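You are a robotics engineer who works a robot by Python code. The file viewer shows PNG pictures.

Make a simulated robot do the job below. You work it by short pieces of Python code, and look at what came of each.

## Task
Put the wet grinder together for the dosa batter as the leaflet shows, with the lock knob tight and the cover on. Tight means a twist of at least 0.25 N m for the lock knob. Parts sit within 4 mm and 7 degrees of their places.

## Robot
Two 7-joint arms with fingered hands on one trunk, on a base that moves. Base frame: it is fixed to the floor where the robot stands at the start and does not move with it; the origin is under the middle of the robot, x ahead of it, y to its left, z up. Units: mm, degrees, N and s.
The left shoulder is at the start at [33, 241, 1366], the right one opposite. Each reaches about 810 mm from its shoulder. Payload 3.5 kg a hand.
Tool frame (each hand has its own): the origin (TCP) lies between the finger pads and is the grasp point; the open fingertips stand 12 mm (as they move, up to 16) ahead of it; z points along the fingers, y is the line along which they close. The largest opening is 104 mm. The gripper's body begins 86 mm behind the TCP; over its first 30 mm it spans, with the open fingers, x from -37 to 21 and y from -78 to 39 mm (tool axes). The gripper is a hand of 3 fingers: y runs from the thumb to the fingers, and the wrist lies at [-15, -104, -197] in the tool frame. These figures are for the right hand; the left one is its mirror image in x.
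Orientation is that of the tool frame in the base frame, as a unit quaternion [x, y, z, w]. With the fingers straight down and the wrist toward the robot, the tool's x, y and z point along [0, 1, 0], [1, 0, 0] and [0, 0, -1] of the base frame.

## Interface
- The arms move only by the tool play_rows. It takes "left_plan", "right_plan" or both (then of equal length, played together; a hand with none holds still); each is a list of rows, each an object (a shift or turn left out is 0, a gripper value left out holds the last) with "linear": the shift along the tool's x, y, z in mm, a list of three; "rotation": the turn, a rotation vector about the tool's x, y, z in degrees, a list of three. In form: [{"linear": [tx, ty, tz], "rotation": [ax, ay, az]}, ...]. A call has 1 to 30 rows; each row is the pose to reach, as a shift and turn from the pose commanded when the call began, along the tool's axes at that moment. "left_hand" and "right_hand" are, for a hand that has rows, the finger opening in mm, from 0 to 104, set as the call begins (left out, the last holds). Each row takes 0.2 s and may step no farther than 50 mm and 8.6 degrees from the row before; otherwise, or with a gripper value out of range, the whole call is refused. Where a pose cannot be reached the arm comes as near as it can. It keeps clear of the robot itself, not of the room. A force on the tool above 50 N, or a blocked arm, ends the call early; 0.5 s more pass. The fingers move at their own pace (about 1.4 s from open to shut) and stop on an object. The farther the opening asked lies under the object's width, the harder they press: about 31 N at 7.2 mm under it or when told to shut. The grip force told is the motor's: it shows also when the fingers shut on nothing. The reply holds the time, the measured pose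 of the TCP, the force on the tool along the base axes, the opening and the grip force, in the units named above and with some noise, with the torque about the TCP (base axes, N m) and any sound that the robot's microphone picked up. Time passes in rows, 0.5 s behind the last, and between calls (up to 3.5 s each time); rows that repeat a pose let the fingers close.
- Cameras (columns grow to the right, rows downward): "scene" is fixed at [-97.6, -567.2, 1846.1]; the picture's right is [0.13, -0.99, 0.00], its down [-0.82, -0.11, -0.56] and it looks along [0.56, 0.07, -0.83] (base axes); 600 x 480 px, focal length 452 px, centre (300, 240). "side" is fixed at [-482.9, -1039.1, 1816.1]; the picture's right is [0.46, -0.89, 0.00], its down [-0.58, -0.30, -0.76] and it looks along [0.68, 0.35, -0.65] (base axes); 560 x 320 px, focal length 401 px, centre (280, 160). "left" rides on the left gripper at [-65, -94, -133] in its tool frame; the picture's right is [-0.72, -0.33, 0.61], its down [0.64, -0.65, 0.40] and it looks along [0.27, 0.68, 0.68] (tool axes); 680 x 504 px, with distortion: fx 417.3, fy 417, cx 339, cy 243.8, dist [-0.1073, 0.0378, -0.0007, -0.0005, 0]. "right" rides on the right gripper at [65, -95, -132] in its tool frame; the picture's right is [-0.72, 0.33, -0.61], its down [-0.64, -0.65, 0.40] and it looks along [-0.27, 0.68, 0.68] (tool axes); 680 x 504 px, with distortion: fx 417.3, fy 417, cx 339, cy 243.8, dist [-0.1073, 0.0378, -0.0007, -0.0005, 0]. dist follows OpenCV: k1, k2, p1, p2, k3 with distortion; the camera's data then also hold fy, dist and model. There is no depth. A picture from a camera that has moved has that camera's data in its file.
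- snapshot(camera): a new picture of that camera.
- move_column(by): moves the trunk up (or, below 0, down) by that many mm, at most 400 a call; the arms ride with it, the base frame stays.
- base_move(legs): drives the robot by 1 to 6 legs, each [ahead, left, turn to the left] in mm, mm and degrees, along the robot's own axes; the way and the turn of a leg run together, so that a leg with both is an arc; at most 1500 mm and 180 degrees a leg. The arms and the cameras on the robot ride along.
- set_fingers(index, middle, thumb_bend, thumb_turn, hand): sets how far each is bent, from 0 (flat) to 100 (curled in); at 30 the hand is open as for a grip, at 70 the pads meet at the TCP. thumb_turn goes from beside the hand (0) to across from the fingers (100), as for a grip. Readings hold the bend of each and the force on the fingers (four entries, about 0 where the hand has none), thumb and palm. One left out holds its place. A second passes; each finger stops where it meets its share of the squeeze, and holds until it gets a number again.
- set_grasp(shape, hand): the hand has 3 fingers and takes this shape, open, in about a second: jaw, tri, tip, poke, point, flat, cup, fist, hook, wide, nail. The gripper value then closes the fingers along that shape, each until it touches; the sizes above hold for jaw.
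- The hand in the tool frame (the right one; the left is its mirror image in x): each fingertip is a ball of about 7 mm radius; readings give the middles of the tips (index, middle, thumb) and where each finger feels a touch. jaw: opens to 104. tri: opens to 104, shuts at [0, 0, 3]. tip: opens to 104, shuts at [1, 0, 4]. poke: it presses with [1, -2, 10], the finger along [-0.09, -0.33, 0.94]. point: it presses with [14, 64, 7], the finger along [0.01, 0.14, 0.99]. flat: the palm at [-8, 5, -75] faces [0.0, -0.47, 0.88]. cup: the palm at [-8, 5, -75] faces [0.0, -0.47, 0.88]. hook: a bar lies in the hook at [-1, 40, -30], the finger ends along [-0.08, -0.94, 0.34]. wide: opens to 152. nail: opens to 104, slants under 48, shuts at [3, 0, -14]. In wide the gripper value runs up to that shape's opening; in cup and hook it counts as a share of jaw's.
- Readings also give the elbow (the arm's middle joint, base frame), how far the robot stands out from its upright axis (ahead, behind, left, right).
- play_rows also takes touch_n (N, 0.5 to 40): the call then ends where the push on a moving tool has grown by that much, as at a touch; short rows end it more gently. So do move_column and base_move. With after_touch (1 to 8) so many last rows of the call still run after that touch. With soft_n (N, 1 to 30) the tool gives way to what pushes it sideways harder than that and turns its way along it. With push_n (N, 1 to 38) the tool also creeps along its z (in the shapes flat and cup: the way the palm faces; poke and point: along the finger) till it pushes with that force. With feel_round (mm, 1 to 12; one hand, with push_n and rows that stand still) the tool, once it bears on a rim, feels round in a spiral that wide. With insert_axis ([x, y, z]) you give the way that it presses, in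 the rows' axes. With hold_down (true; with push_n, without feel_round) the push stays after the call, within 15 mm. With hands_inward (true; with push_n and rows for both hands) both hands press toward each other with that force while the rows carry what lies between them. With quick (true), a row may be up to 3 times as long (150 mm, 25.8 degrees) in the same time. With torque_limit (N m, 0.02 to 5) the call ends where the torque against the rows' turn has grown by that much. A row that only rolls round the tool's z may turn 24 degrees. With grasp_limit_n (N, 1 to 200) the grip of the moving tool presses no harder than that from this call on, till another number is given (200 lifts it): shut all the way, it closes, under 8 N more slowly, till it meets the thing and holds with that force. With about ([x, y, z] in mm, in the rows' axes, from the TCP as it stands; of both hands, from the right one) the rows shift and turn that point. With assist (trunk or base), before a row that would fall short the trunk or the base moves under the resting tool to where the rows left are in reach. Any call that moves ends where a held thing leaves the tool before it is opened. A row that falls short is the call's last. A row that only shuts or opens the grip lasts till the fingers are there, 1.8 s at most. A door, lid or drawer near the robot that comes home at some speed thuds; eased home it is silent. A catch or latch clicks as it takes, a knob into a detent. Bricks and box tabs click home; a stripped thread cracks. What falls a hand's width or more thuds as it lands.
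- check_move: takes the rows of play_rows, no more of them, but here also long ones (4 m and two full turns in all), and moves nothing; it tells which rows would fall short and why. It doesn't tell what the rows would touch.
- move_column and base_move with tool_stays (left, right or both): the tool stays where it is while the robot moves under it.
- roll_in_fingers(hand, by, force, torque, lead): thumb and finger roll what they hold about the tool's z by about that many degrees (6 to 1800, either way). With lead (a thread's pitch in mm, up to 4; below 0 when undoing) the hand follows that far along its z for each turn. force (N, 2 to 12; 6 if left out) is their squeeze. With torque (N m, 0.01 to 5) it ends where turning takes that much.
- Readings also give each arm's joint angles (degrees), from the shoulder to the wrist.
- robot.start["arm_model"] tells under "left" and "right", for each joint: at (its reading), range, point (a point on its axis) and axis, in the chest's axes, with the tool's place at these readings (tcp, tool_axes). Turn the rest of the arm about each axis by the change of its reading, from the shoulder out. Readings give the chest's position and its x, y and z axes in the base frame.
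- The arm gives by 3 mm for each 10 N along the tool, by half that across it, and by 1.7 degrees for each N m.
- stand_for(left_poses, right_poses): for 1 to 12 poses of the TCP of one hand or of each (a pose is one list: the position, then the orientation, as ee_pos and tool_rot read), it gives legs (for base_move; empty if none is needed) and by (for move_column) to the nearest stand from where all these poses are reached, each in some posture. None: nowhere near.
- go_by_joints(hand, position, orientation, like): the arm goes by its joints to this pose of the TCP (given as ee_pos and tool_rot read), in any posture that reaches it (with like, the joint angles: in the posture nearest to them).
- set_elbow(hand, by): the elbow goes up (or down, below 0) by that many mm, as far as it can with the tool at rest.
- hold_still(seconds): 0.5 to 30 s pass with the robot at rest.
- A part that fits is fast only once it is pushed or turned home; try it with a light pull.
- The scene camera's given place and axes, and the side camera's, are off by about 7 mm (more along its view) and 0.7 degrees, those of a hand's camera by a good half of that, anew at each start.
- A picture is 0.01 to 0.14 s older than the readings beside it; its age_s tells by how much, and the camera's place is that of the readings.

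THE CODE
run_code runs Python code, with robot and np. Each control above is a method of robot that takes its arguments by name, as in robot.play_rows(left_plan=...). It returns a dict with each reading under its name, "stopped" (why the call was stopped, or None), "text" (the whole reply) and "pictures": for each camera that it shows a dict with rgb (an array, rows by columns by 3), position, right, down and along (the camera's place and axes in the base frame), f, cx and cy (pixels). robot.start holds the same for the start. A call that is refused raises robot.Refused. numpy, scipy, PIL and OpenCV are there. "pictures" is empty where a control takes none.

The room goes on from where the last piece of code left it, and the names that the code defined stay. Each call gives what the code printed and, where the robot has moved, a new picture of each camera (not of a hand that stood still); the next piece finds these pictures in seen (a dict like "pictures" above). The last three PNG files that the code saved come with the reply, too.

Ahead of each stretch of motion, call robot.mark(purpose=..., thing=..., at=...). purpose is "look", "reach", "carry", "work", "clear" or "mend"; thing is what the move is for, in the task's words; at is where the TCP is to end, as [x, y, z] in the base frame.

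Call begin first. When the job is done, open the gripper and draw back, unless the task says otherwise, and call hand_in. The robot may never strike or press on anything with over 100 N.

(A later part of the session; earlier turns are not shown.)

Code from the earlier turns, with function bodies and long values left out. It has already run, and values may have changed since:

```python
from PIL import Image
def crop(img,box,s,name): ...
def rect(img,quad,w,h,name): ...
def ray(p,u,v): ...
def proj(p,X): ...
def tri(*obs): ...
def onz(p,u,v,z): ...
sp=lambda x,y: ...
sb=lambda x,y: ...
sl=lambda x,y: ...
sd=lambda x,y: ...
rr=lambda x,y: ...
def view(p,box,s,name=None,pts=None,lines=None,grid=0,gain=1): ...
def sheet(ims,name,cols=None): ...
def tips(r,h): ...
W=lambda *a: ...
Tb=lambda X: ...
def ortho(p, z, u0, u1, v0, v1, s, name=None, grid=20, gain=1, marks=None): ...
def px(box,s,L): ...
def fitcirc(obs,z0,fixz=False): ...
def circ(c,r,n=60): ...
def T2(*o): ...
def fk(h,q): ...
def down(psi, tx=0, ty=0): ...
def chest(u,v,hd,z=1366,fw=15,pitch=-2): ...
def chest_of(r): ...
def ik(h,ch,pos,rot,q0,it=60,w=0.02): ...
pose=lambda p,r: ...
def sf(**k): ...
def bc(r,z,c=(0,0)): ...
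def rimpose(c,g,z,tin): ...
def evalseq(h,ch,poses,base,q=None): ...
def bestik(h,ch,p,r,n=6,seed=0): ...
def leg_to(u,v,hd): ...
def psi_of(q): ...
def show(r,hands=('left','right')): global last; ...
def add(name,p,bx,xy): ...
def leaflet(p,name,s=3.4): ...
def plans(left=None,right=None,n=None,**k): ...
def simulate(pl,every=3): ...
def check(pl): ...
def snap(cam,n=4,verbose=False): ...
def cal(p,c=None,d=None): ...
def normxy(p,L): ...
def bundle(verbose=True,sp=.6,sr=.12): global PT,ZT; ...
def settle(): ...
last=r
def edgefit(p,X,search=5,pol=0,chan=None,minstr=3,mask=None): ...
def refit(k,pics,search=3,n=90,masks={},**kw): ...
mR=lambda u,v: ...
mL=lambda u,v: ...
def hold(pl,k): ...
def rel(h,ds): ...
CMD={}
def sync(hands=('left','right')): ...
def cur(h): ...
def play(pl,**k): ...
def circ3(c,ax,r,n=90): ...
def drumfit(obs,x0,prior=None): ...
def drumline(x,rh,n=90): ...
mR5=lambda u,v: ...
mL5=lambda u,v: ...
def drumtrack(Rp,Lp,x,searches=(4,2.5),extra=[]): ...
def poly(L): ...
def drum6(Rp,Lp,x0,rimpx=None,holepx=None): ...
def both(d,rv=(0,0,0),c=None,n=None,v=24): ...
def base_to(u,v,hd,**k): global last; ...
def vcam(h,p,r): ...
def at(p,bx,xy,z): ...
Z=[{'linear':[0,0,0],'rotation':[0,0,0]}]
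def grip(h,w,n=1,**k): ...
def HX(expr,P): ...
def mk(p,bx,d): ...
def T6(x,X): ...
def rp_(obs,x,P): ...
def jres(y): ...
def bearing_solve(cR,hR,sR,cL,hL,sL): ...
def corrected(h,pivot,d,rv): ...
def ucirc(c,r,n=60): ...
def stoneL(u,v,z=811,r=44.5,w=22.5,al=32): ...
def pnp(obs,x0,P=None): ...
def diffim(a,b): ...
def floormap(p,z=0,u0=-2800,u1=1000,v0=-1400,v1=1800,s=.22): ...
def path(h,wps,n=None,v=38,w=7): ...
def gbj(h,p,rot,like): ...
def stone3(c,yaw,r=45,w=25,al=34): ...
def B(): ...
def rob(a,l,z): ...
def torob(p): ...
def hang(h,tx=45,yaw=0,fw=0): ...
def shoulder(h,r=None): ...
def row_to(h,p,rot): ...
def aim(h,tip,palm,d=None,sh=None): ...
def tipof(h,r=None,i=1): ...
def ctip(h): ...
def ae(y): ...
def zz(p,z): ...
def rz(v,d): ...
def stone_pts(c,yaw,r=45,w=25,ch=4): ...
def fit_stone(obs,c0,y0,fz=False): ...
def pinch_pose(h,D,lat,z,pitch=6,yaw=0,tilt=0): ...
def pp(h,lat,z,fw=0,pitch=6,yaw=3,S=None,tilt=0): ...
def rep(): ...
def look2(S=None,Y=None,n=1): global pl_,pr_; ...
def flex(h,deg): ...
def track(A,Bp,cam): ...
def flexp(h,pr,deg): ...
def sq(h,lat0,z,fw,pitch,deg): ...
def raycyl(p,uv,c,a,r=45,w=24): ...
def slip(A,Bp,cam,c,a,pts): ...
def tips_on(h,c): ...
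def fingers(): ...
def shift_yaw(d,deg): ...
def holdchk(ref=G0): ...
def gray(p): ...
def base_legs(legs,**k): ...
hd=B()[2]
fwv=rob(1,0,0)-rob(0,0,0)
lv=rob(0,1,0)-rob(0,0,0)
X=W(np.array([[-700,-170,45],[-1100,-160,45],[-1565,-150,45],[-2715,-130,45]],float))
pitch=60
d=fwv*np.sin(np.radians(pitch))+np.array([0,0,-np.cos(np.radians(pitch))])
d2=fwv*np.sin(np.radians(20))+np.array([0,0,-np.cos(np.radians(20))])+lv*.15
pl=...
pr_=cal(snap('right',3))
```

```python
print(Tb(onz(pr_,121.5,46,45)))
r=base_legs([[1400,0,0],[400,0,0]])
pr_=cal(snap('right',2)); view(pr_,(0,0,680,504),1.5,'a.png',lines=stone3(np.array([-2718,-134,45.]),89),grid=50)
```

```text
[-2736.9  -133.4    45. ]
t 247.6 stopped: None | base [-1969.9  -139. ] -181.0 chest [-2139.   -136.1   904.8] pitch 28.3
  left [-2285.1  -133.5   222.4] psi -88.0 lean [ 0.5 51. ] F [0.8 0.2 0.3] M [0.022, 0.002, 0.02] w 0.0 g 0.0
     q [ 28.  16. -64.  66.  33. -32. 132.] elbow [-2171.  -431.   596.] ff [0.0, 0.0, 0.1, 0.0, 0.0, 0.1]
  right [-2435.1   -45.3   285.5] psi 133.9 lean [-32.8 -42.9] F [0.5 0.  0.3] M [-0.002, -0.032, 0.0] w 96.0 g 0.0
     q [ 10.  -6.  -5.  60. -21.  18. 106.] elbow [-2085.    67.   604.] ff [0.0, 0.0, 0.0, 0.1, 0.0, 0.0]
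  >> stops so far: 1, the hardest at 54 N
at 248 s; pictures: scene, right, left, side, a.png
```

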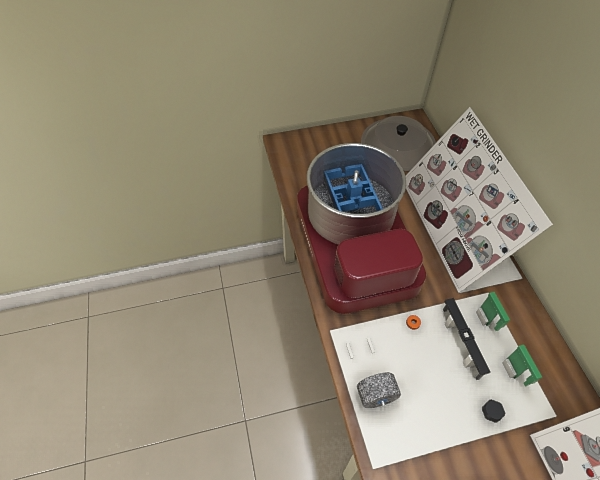

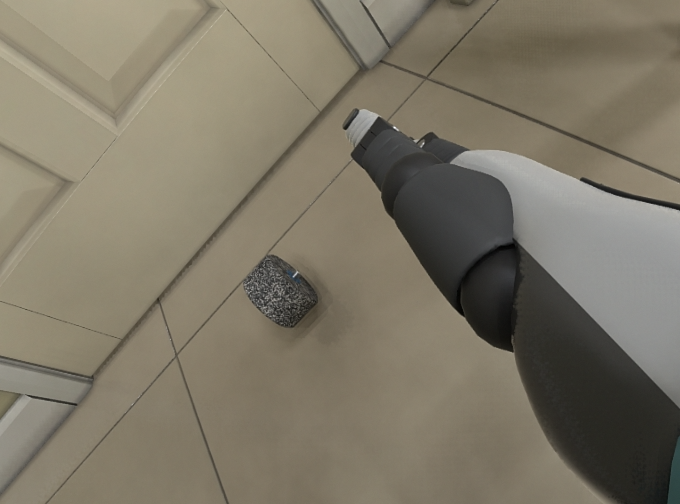

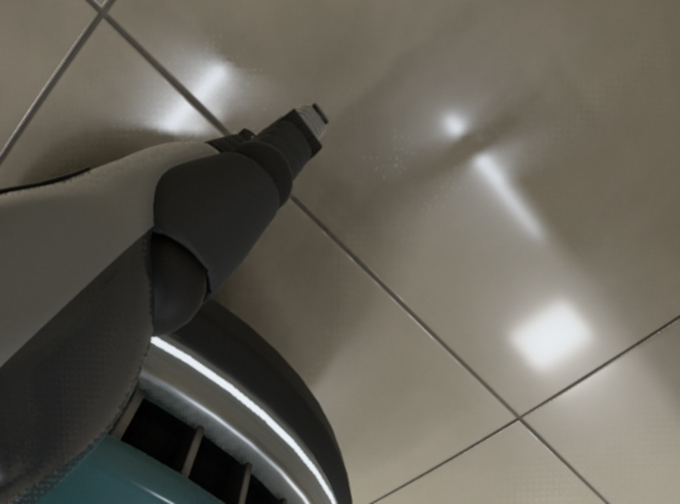

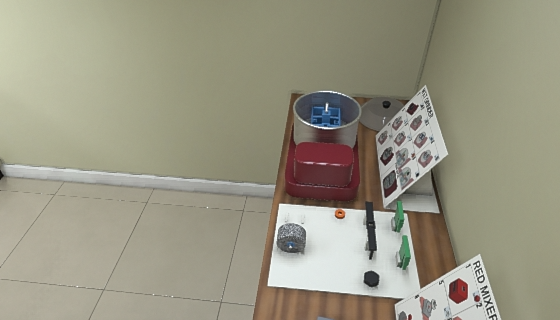

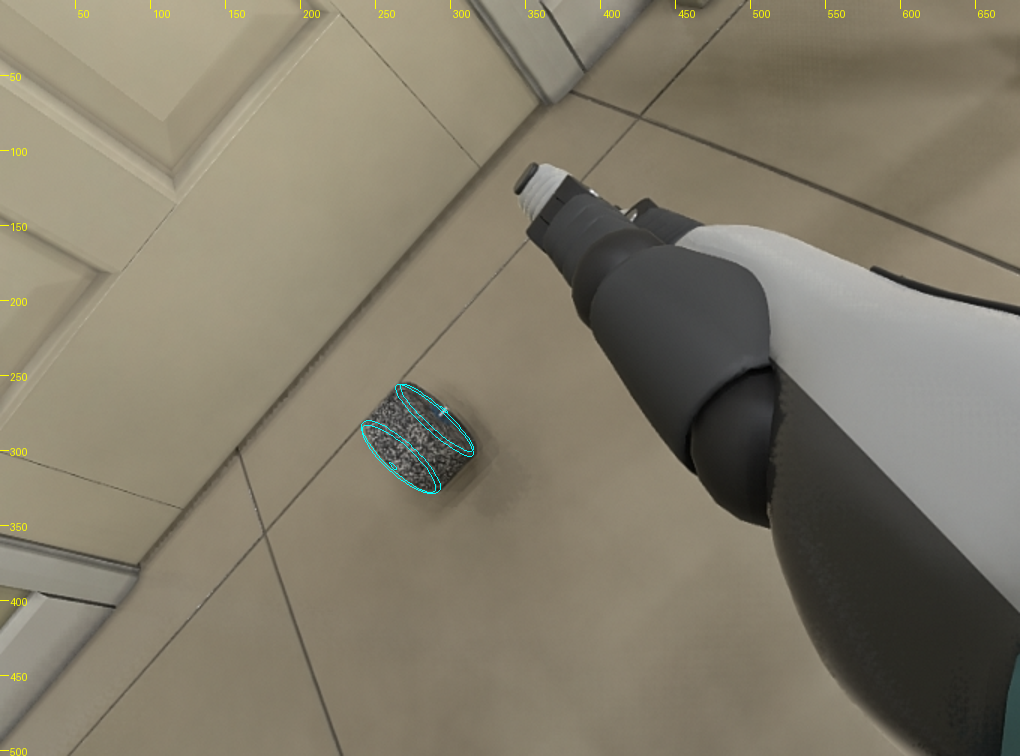

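```python
hd=B()[2]; fwv=rob(1,0,0)-rob(0,0,0); lv=rob(0,1,0)-rob(0,0,0)
d2=fwv*np.sin(np.radians(20))+np.array([0,0,-np.cos(np.radians(20))])+lv*.15
pl=plans(right=[aim('right',rob(370,-100,160),hd+90,d=d2),pinch_pose('right',300,62,135,8,1.5)],v=45,w=8); check(pl)
r=play(pl)
S6=np.array([-2716,-132,45.]); Y6=89; a_,e_=ae(Y6); tgt=S6+283*e_
r=base_to(tgt[0],tgt[1],Y6-270); print(r['stands out'],torob(S6))
pr_=cal(snap('right',2)); pl_=cal(snap('left',2))
A=view(pl_,(240,130,400,300),4,lines=stone3(S6,Y6),gain=1.5,grid=10); Bm=view(pr_,(280,130,440,300),4,lines=stone3(S6,Y6),gain=1.5,grid=10)
im=Image.new('RGB',(A.width*2,A.height)); im.paste(A,(0,0)); im.paste(Bm,(A.width,0)); im.save('a.png')
```

```text
every row is in reach
right fingertips at the last pose, as now bent (base frame): [[-2104.0, -910.0, 146.0], [-2083.0, -903.0, 135.0], [-2133.0, -918.0, 190.0]]
t 250.5 stopped: None | base [-1970.4  -138.9] -181.0 chest [-2139.2  -136.    905.2] pitch 28.3
  right [-2284.1  -137.3   219.5] psi 85.7 lean [ -1.9 -51. ] F [ 0.3 -0.6  0.4] M [0.004, 0.009, 0.01] w 96.0 g 0.2
     q [ 18.   9. -44.  66.  30. -38. 115.] elbow [-2120.   129.   595.] ff [0.0, 0.0, 0.0, 0.1, 0.0, 0.1]
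  >> right joints allow a turn about the tool's z of: [30.0, -70.0]
  >> stops so far: 1, the hardest at 54 N
t 253.4 stopped: None | base [-2429.3  -136.8] -180.9 chest [-2600.7  -132.3   905.8] pitch 28.3
  left [-2745.4  -127.    221.5] psi -88.4 lean [ 0.7 51. ] F [-0.   1.  -0.1] M [-0.031, -0.052, -0.01] w 0.0 g 0.1
     q [ 28.  16. -64.  66.  33. -32. 132.] elbow [-2633.  -431.   600.] ff [0.0, 0.0, 0.0, 0.1, 0.0, 0.1]
  right [-2744.5  -132.    220.5] psi 85.5 lean [ -2.  -50.9] F [-0.9  0.  -0.1] M [-0.024, -0.034, -0.02] w 96.0 g 0.0
     q [ 18.   9. -44.  66.  30. -38. 115.] elbow [-2579.   133.   600.] ff [0.1, 0.0, 0.0, 0.0, 0.0, 0.1]
  >> stops so far: 1, the hardest at 54 N
[400.0, 240.0, 375.0, 343.0] [286.8  -0.3  45. ]
at 253 s; pictures: scene, right, left, side, a.png
```

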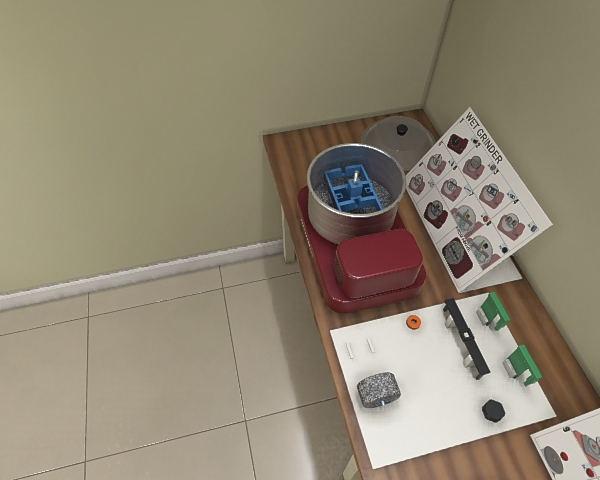

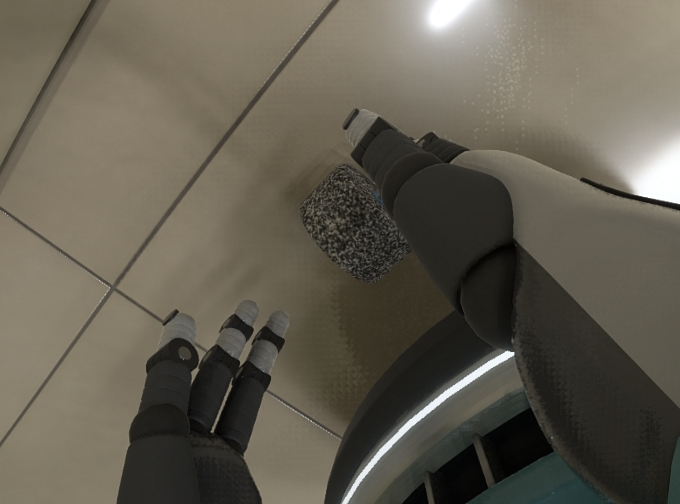

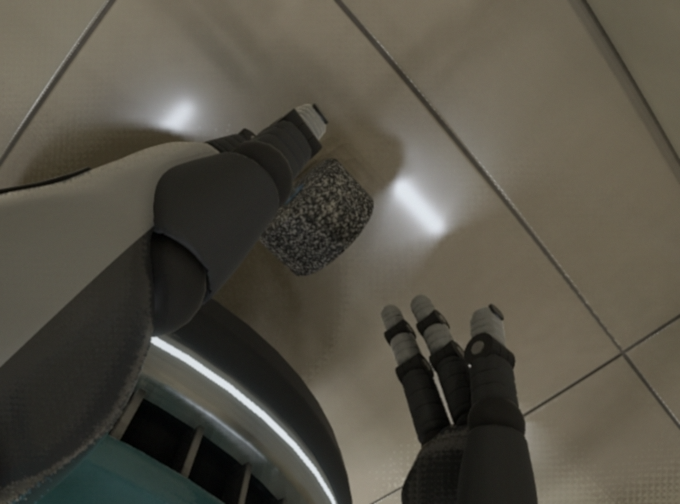

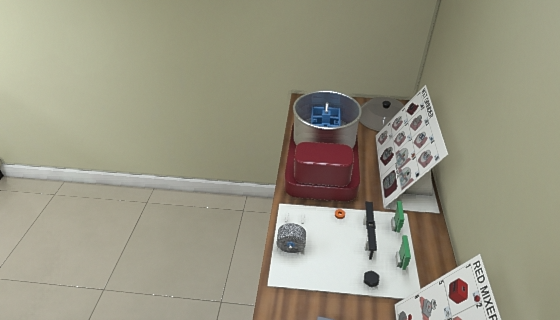

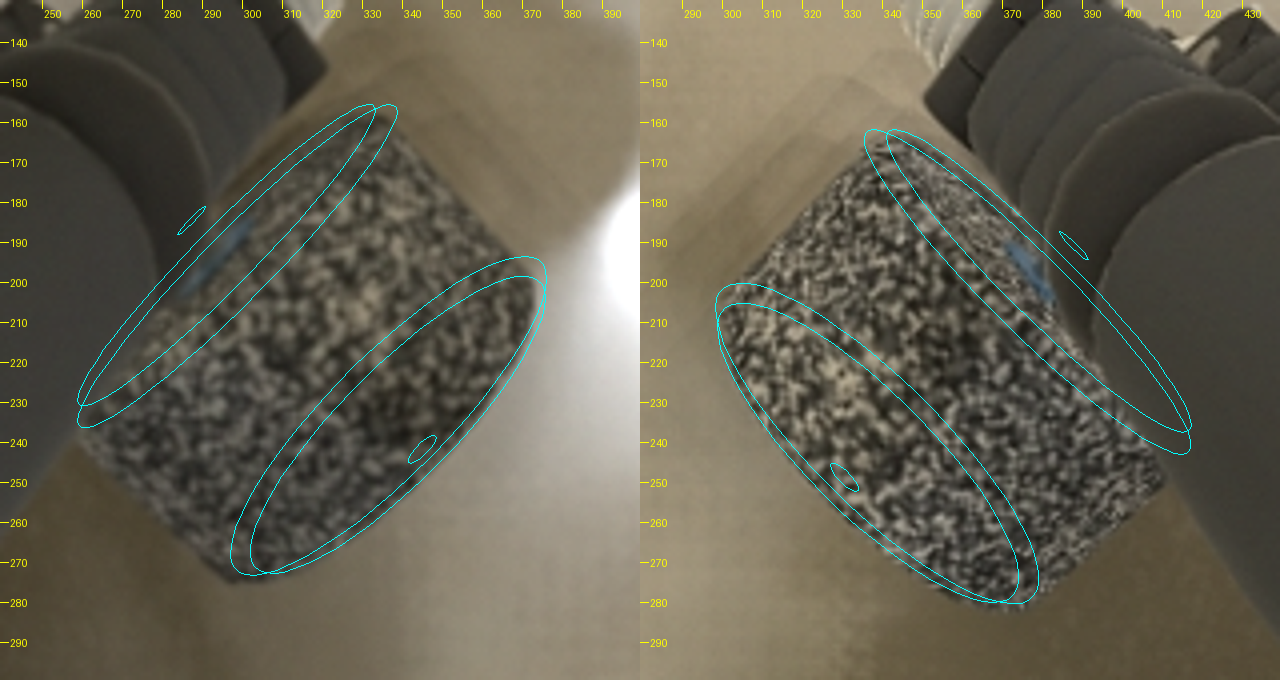

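```python
oL=(pl_,[(340,165),(355,180),(371,198),(371,217),(350,245),(325,267),(300,275.5),(290,269),(262,242),(325,160)])
oR=(pr_,[(333,169),(318,184),(303,201),(301,217),(320,246),(345,272),(368,282),(385,274),(408,253),(345,164)])
S5,Y5=fit_stone([oL,oR],S6,Y6); a_,e_=ae(Y5); sync(); print(torob(S5),Y5-270-B()[2],torob(shoulder('left')),torob(shoulder('right')))
kw=dict(fw=-14,pitch=7,yaw=0.5)
def sq(h,lat0,z,fw,pitch,deg): return flexp(h,pp(h,lat0,z,fw=fw,pitch=pitch,yaw=.5),deg)
for z in (69.5,70.5,71.5):
    pl=plans(**{h:[pp(h,47,100,**kw),pp(h,38,z-1.5,**kw),pp(h,31,z-.5,**kw),pp(h,26,z+.5,**kw),sq(h,26,z+1,-13,7,4.2)] for h in CMD},v=8,w=1)
    t=robot.check_move(**pl)['text']; print(z,len(pl['left_plan']),[l[:140] for l in t.split('\n') if 'fingertips' not in l])
```

```text
[-2713.6, -132.1, 88.3] [-2.2, -1.3, -1.6, 0.9, 0.9, 1.5, 0.7, 0.8, 0.2, 0.1, 1.2, 1.8, 1.0, 0.8, 0.2, 2.0, -0.2, -1.0, -1.1, -0.5]
cmd left [-2744.9  -127.1   220.2] -88.37 [0.73, 50.95]
cmd right [-2744.4  -133.2   219.4] 85.55 [-2.0, -50.91]
[284.4  -0.3  45. ] -0.8055449085954649 [190.6 238.5 896.3] [ 187.7 -242.5  896.3]
69.5 18 ["left hand would fall short: row 15, 16 (row 15: the arm would meet the robot's body; short by 5.0 mm and 1.0 degrees; another posture of the", "right hand would fall short: row 13, 14, 15, 16, 17, 18 (row 13: the arm would meet the robot's body; short by 6.0 mm and 0.0 degrees; no cl"]
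70.5 18 ["left hand would fall short: row 15, 16 (row 15: the arm would meet the robot's body; short by 5.0 mm and 1.0 degrees; another posture of the", "right hand would fall short: row 13, 14, 15, 16, 17, 18 (row 13: the arm would meet the robot's body; short by 6.0 mm and 0.0 degrees; no cl"]
71.5 18 ["left hand would fall short: row 15, 16 (row 15: the arm would meet the robot's body; short by 5.0 mm and 1.0 degrees; another posture of the", "right hand would fall short: row 13, 14, 15, 16, 17, 18 (row 13: the arm would meet the robot's body; short by 6.0 mm and 0.0 degrees; no cl"]
at 253 s; pictures: scene, side
```

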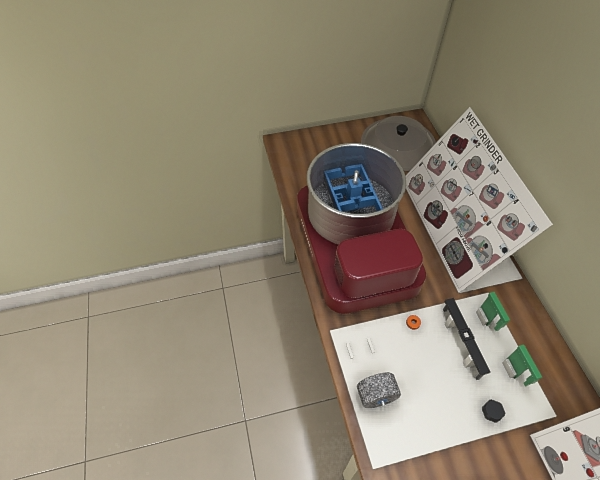

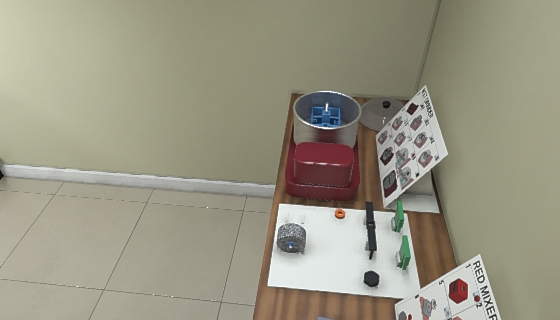

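```python
def pinchplan(z,yaw,pitch,lat1=27,deg=4.4,first=True):
    kw=dict(fw=-14,pitch=pitch,yaw=yaw)
    return plans(**{h:([pp(h,47,100,**kw),pp(h,38,z-1.5,**kw)] if first else [])+[pp(h,31,z-.5,**kw),pp(h,lat1,z+.5,**kw),flexp(h,pp(h,lat1,z+1,fw=-13,pitch=pitch,yaw=yaw),deg)] for h in CMD},v=8,w=1)
for z,yw,pt,l1,dg in [(70,2,7,27,4.4),(70,3,7,27,4.4),(70,2,8,27,4.4),(70,2,7,30,5),(70,3,7,30,5),(71,2,8,30,5),(70,4,7,27,4.4)]:
    pl=pinchplan(z,yw,pt,l1,dg)
    t=robot.check_move(**pl)['text']; print(z,yw,pt,l1,dg,len(pl['left_plan']),[l[:140] for l in t.split('\n') if 'fingertips' not in l])
```

```text
70 2 7 27 4.4 18 ["right hand would fall short: row 14, 15, 16, 17 (row 14: the arm would meet the robot's body; short by 8.0 mm and 0.0 degrees; no clear post"]
70 3 7 27 4.4 18 ["right hand would fall short: row 14, 15, 16, 17 (row 14: the arm would meet the robot's body; short by 5.0 mm and 0.0 degrees; another postu"]
70 2 8 27 4.4 18 ['every row is in reach']
70 2 7 30 5 18 ["right hand would fall short: row 14, 15, 16, 17 (row 14: the arm would meet the robot's body; short by 6.0 mm and 1.0 degrees; another postu"]
70 3 7 30 5 18 ["right hand would fall short: row 15 (row 15: the arm would meet the robot's body; short by 7.0 mm and 1.0 degrees; another posture of the ar"]
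71 2 8 30 5 18 ['every row is in reach']
70 4 7 27 4.4 17 ['every row is in reach']
at 253 s; pictures: scene, side
```

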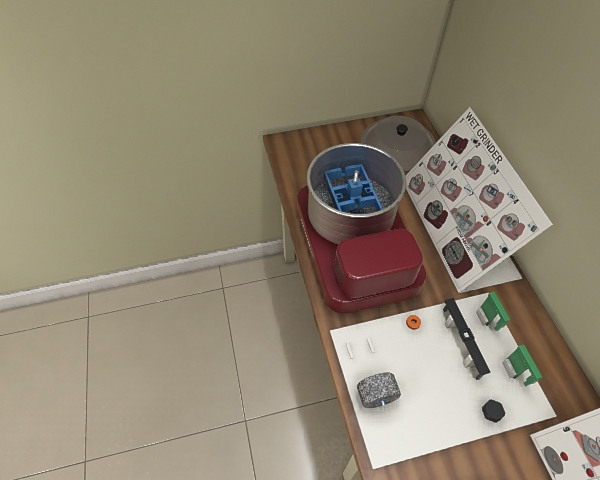

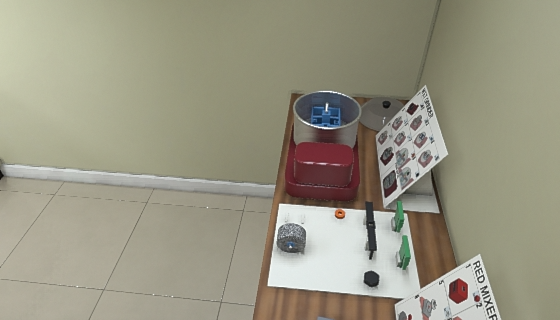

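```python
pl=pinchplan(70.5,2,8); t=robot.check_move(**pl)['text']; print(t.split('\n')[0])
if t.startswith('every'):
    r=play(hold(pl,1)); rep(); look2()
```

```text
every row is in reach
t 257.6 stopped: None | base [-2429.8  -136.7] -180.9 chest [-2600.5  -132.2   905.6] pitch 28.3
  left [-2718.    -94.8   159.8] psi -82.9 lean [ 0.6 52. ] F [ -0.1 -14.3   0.8] M [-1.342, -0.049, -0.08] w 0.0 g 0.0
     q [ 34.  -7. -65.  17.  91. -15.  71.] elbow [-2662.  -312.   604.] ff [6.6, 8.2, 0.0, 0.0, 0.0, 0.0]
  right [-2717.4  -169.4   160.9] psi 81.4 lean [ -1.2 -52.1] F [ 0.9 15.3 -1.5] M [1.239, -0.049, 0.05] w 0.1 g 0.0
     q [ 32.  -9. -47.  16.  76. -17.  67.] elbow [-2652.    43.   601.] ff [7.5, 8.3, 0.1, 0.1, 0.0, 0.0]
  >> left joints allow a turn about the tool's z of: [0.0, 0.0]
  >> right joints allow a turn about the tool's z of: [0.0, 0.0]
  >> stops so far: 1, the hardest at 54 N
left mid a,fw,z -29.6 -13.1 70.6 idx -30.9 10.9 80.8 [[-12.4, 99.7, -28.4], [11.1, 109.9, -23.4]] [0.0, 0.0, 70.0, 0.0] F a,fw,z [-14.3, -0.4, 0.8]
right mid a,fw,z 29.5 -13.9 72.3 idx 29.8 8.5 82.2 [[10.7, 99.1, -28.3], [-11.2, 109.1, -23.8]] [0.0, 0.0, 32.0, 0.0] F a,fw,z [15.4, -0.5, -1.5]
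['left_touch: [[-11.1, 97.1, -24.1], [11.3, 108.1, -19.7], -]', 'right_touch: [[11.0, 97.0, -24.1], [-10.6, 107.7, -18.5], -]']
at 258 s; pictures: scene, right, left, side, a.png
```

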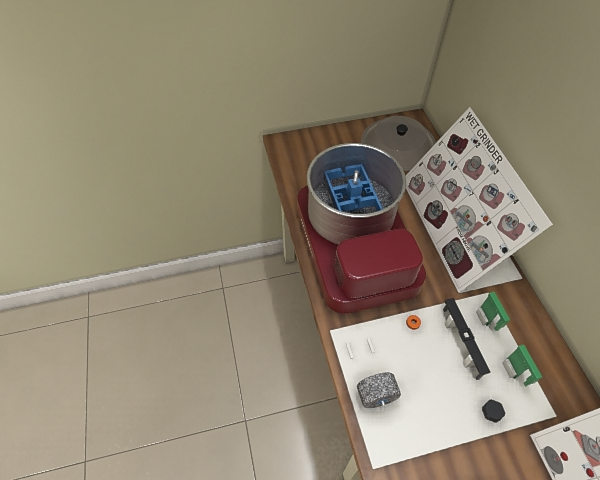

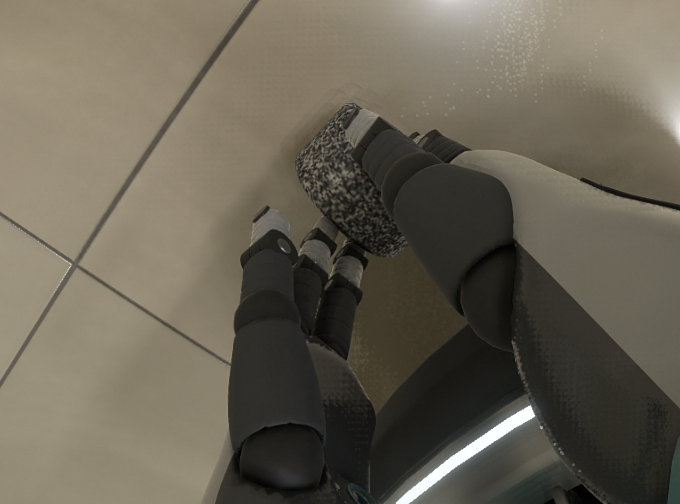

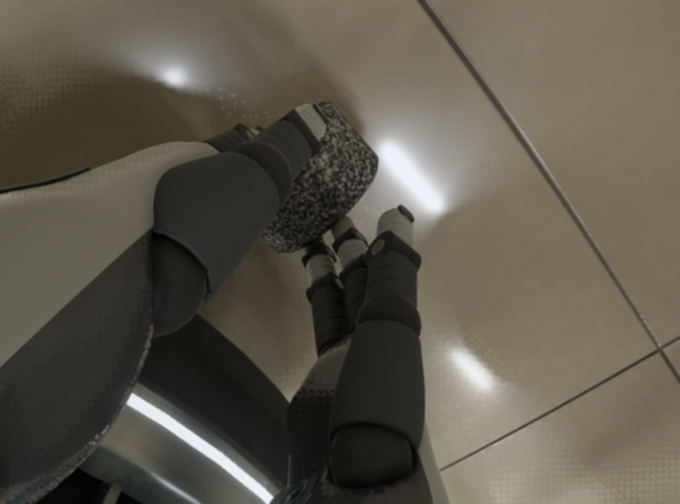

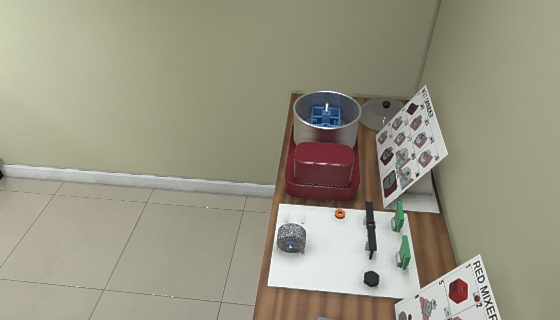

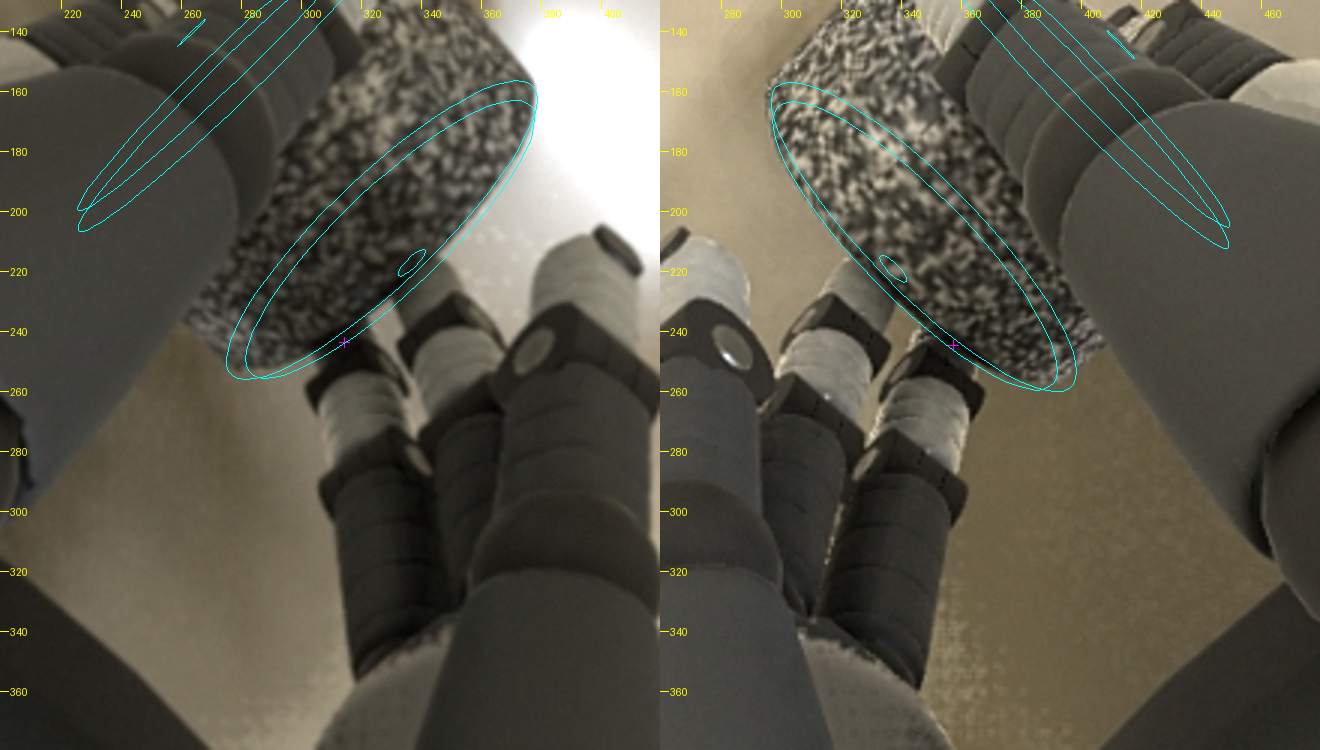

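```python
def about_pt(c): p0,r0=CMD['right']; return [float(a) for a in r0.inv().apply(W(c)-p0)]
old={h:ctip(h) for h in CMD}
r=play({'left_plan':Z*3,'right_plan':Z*3},push_n=20,hands_inward=True,about=about_pt(zz(S5,76))); rep()
for h in CMD: d=ctip(h)-old[h]; print(h,'cmd moved a,fw,z',round(d@a_,1),round(-d@e_,1),round(d[2],1))
```

```text
t 258.7 stopped: None | base [-2429.8  -136.8] -180.9 chest [-2600.7  -132.3   905.5] pitch 28.3
  left [-2718.7  -107.    163.6] psi -82.9 lean [ 0.8 52.6] F [ 0.9 -7.9 -3.7] M [-0.483, 0.03, -0.05] w 96.1 g 0.1
     q [ 33.  -1. -67.  26.  87. -16.  77.] elbow [-2658.  -339.   593.] ff [2.8, 5.4, 0.0, 0.1, 0.1, 0.1]
  right [-2718.5  -158.5   163.3] psi 81.2 lean [ -1.2 -52.6] F [ 0.3  9.2 -4.8] M [0.488, 0.011, 0.0] w 96.2 g 0.0
     q [ 29.  -4. -49.  25.  71. -20.  74.] elbow [-2639.    67.   598.] ff [3.2, 5.0, 0.0, 0.0, 0.0, 0.0]
  >> left joints allow a turn about the tool's z of: [0.0, -10.0]
  >> right joints allow a turn about the tool's z of: [10.0, 0.0]
  >> stops so far: 1, the hardest at 54 N
cmd left [-2717.1  -100.7   168.6] -82.14 [0.4, 53.18]
cmd right [-2718.   -163.4   169. ] 80.68 [-1.28, -53.17]
left mid a,fw,z -29.8 -11.5 75.3 idx -30.0 11.8 86.8 [[-11.9, 91.7, -20.0], [10.8, 103.6, -15.5]] [4.0, 3.0, 70.0, 0.0] F a,fw,z [-7.8, -1.1, -3.7]
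right mid a,fw,z 28.8 -12.2 75.8 idx 28.8 12.0 86.2 [[12.3, 92.2, -20.3], [-11.4, 102.9, -16.0]] [4.0, 3.0, 32.0, 0.0] F a,fw,z [9.2, -0.0, -4.8]
['left_touch: [[-12.0, 90.5, -14.6], [11.1, 100.2, -11.3], -]', 'right_touch: [[11.9, 89.8, -15.4], [-11.5, 100.2, -10.5], -]']
left cmd moved a,fw,z -18.0 -0.6 -0.0
right cmd moved a,fw,z 18.2 0.2 0.4
at 259 s; pictures: scene, right, left, side
```

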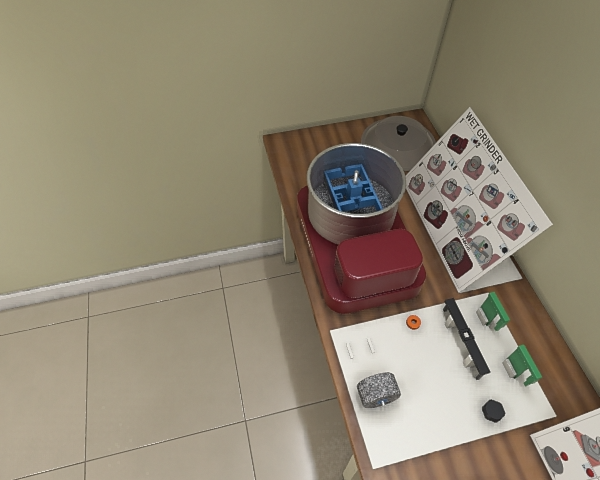

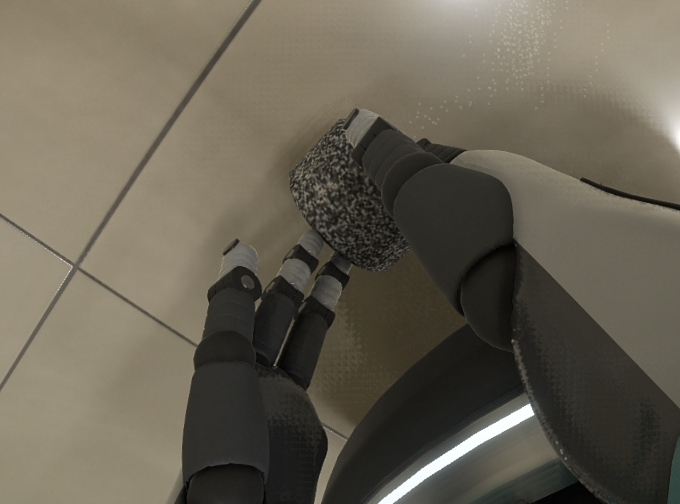

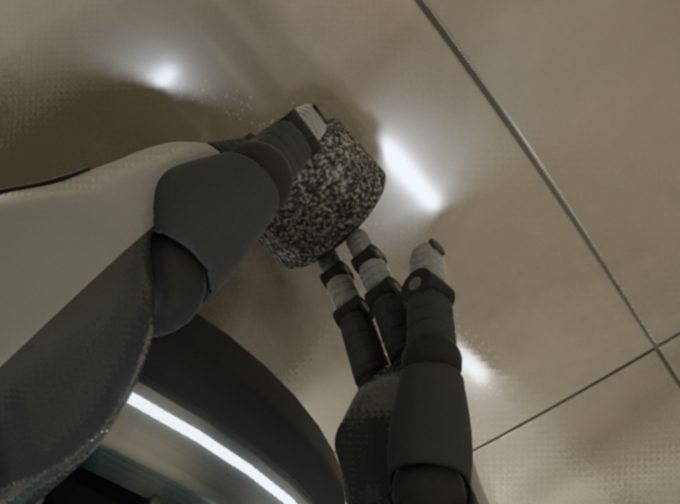

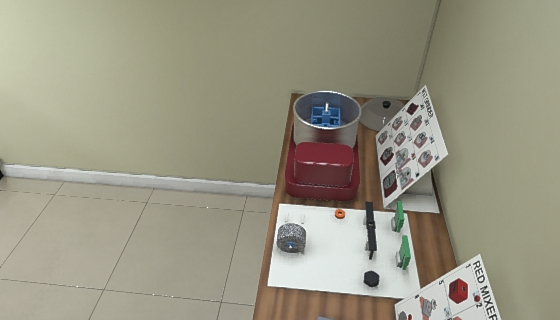

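```python
r=robot.hold_still(seconds=0.5); show(r); rep(); look2()
```

```text
t 259.2 stopped: None | base [-2429.8  -136.7] -180.9 chest [-2600.5  -132.2   905.6] pitch 28.3
  left [-2719.1  -105.6   163.1] psi -82.8 lean [ 0.6 52.6] F [-0.3 -6.9 -1.8] M [-0.494, 0.056, -0.08] w 96.1 g 0.1
     q [ 33.  -1. -67.  26.  87. -16.  77.] elbow [-2658.  -339.   593.] ff [1.9, 4.8, 0.0, 0.0, 0.0, 0.0]
  right [-2717.4  -157.4   164.4] psi 81.2 lean [ -1.3 -52.6] F [ 0.3  8.3 -3.5] M [0.524, 0.019, 0.09] w 96.2 g 0.0
     q [ 29.  -4. -49.  25.  72. -20.  74.] elbow [-2636.    66.   598.] ff [2.8, 4.5, 0.0, 0.1, 0.0, 0.0]
  >> stops so far: 1, the hardest at 54 N
left mid a,fw,z -28.4 -11.1 74.8 idx -28.7 12.2 86.3 [[-11.9, 91.7, -20.0], [10.8, 103.6, -15.5]] [4.0, 3.0, 70.0, 0.0] F a,fw,z [-6.9, 0.0, -1.8]
right mid a,fw,z 30.6 -13.4 76.0 idx 30.3 10.5 86.4 [[12.0, 93.2, -20.4], [-11.3, 104.0, -16.5]] [3.0, 2.0, 32.0, 0.0] F a,fw,z [8.3, -0.0, -3.5]
['left_touch: [[-10.4, 91.4, -15.0], [11.2, 100.8, -11.9], -]', 'right_touch: [[11.8, 92.1, -15.9], [-10.5, 102.2, -12.0], -]']
at 259 s; pictures: scene, side, a.png
```

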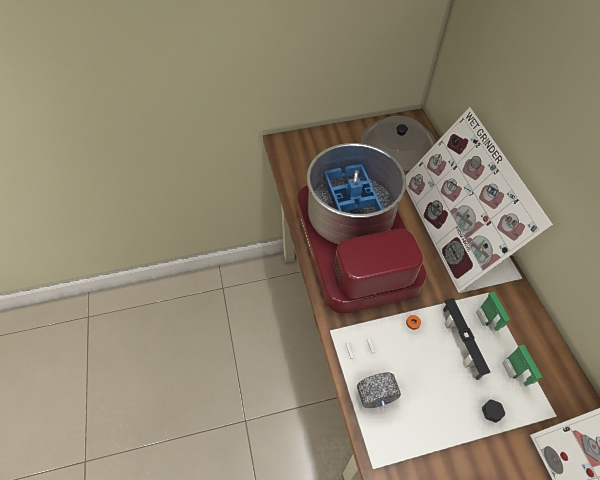

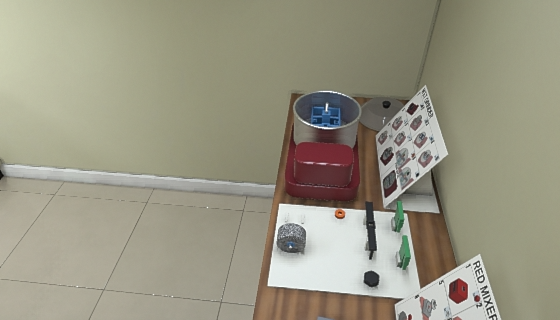

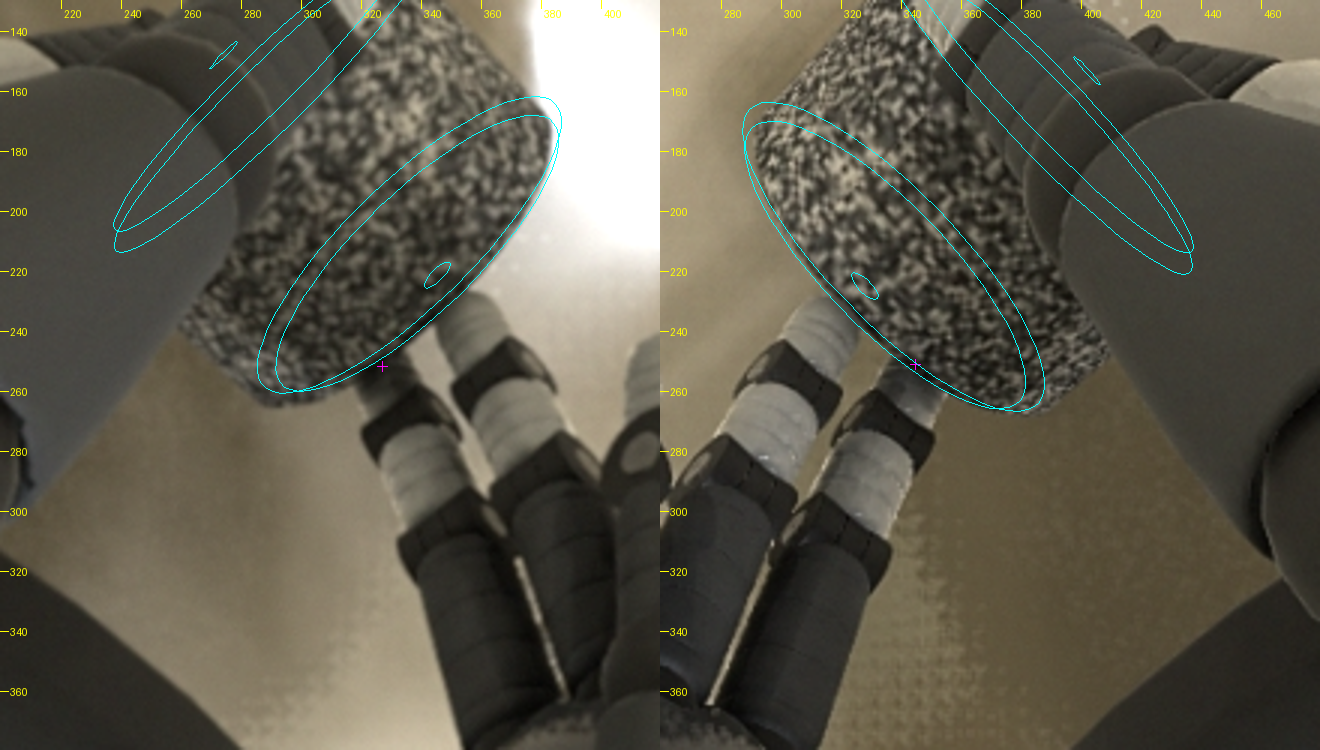

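```python
kw=dict(fw=-15,pitch=8,yaw=2)
pl=plans(**{h:[(Tb(CMD[h][0])+(-1 if h=='left' else 1)*11*a_+[0,0,-3],None),pp(h,39,68.5,**kw)] for h in CMD},v=5,w=1.5); check(pl)
r=play(hold(pl,1)); rep(); look2(n=2)
```

```text
every row is in reach
left fingertips at the last pose, as now bent (base frame): [[-2471.0, -1158.0, 81.0], [-2449.0, -1150.0, 70.0], [-2495.0, -1177.0, 123.0]]
right fingertips at the last pose, as now bent (base frame): [[-2495.0, -1091.0, 81.0], [-2473.0, -1082.0, 70.0], [-2527.0, -1094.0, 123.0]]
t 261.3 stopped: None | base [-2429.8  -136.8] -180.9 chest [-2600.5  -132.2   905.5] pitch 28.3
  left [-2716.1  -107.2   155.2] psi -83.4 lean [ 0.4 51.5] F [ 0.   0.  -0.6] M [-0.009, 0.058, 0.01] w 96.1 g 0.2
     q [ 34.  -4. -68.  20.  86. -14.  78.] elbow [-2657.  -322.   600.] ff [0.0, 0.1, 0.1, 0.1, 0.0, 0.0]
  right [-2715.   -155.3   154.3] psi 81.4 lean [ -1.  -51.3] F [ 0.6  0.3 -0.9] M [-0.013, -0.006, -0.03] w 0.0 g 0.1
     q [ 33.  -7. -56.  16.  79. -16.  73.] elbow [-2654.    49.   600.] ff [0.0, 0.1, 0.1, 0.0, 0.0, 0.0]
  >> left joints allow a turn about the tool's z of: [0.0, 0.0]
  >> right joints allow a turn about the tool's z of: [0.0, 0.0]
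  >> stops so far: 1, the hardest at 54 N
left mid a,fw,z -38.3 -14.3 69.0 idx -39.9 7.5 79.2 [[-10.9, 96.2, -24.7], [10.4, 106.0, -19.2]] [1.0, 0.0, 70.0, 0.0] F a,fw,z [0.0, 0.0, -0.6]
right mid a,fw,z 42.6 -15.5 68.0 idx 41.7 8.0 79.2 [[12.2, 95.7, -24.7], [-10.7, 107.3, -20.3]] [0.0, 0.0, 32.0, 0.0] F a,fw,z [0.3, -0.6, -0.9]
[]
at 261 s; pictures: scene, right, left, side, a.png
```

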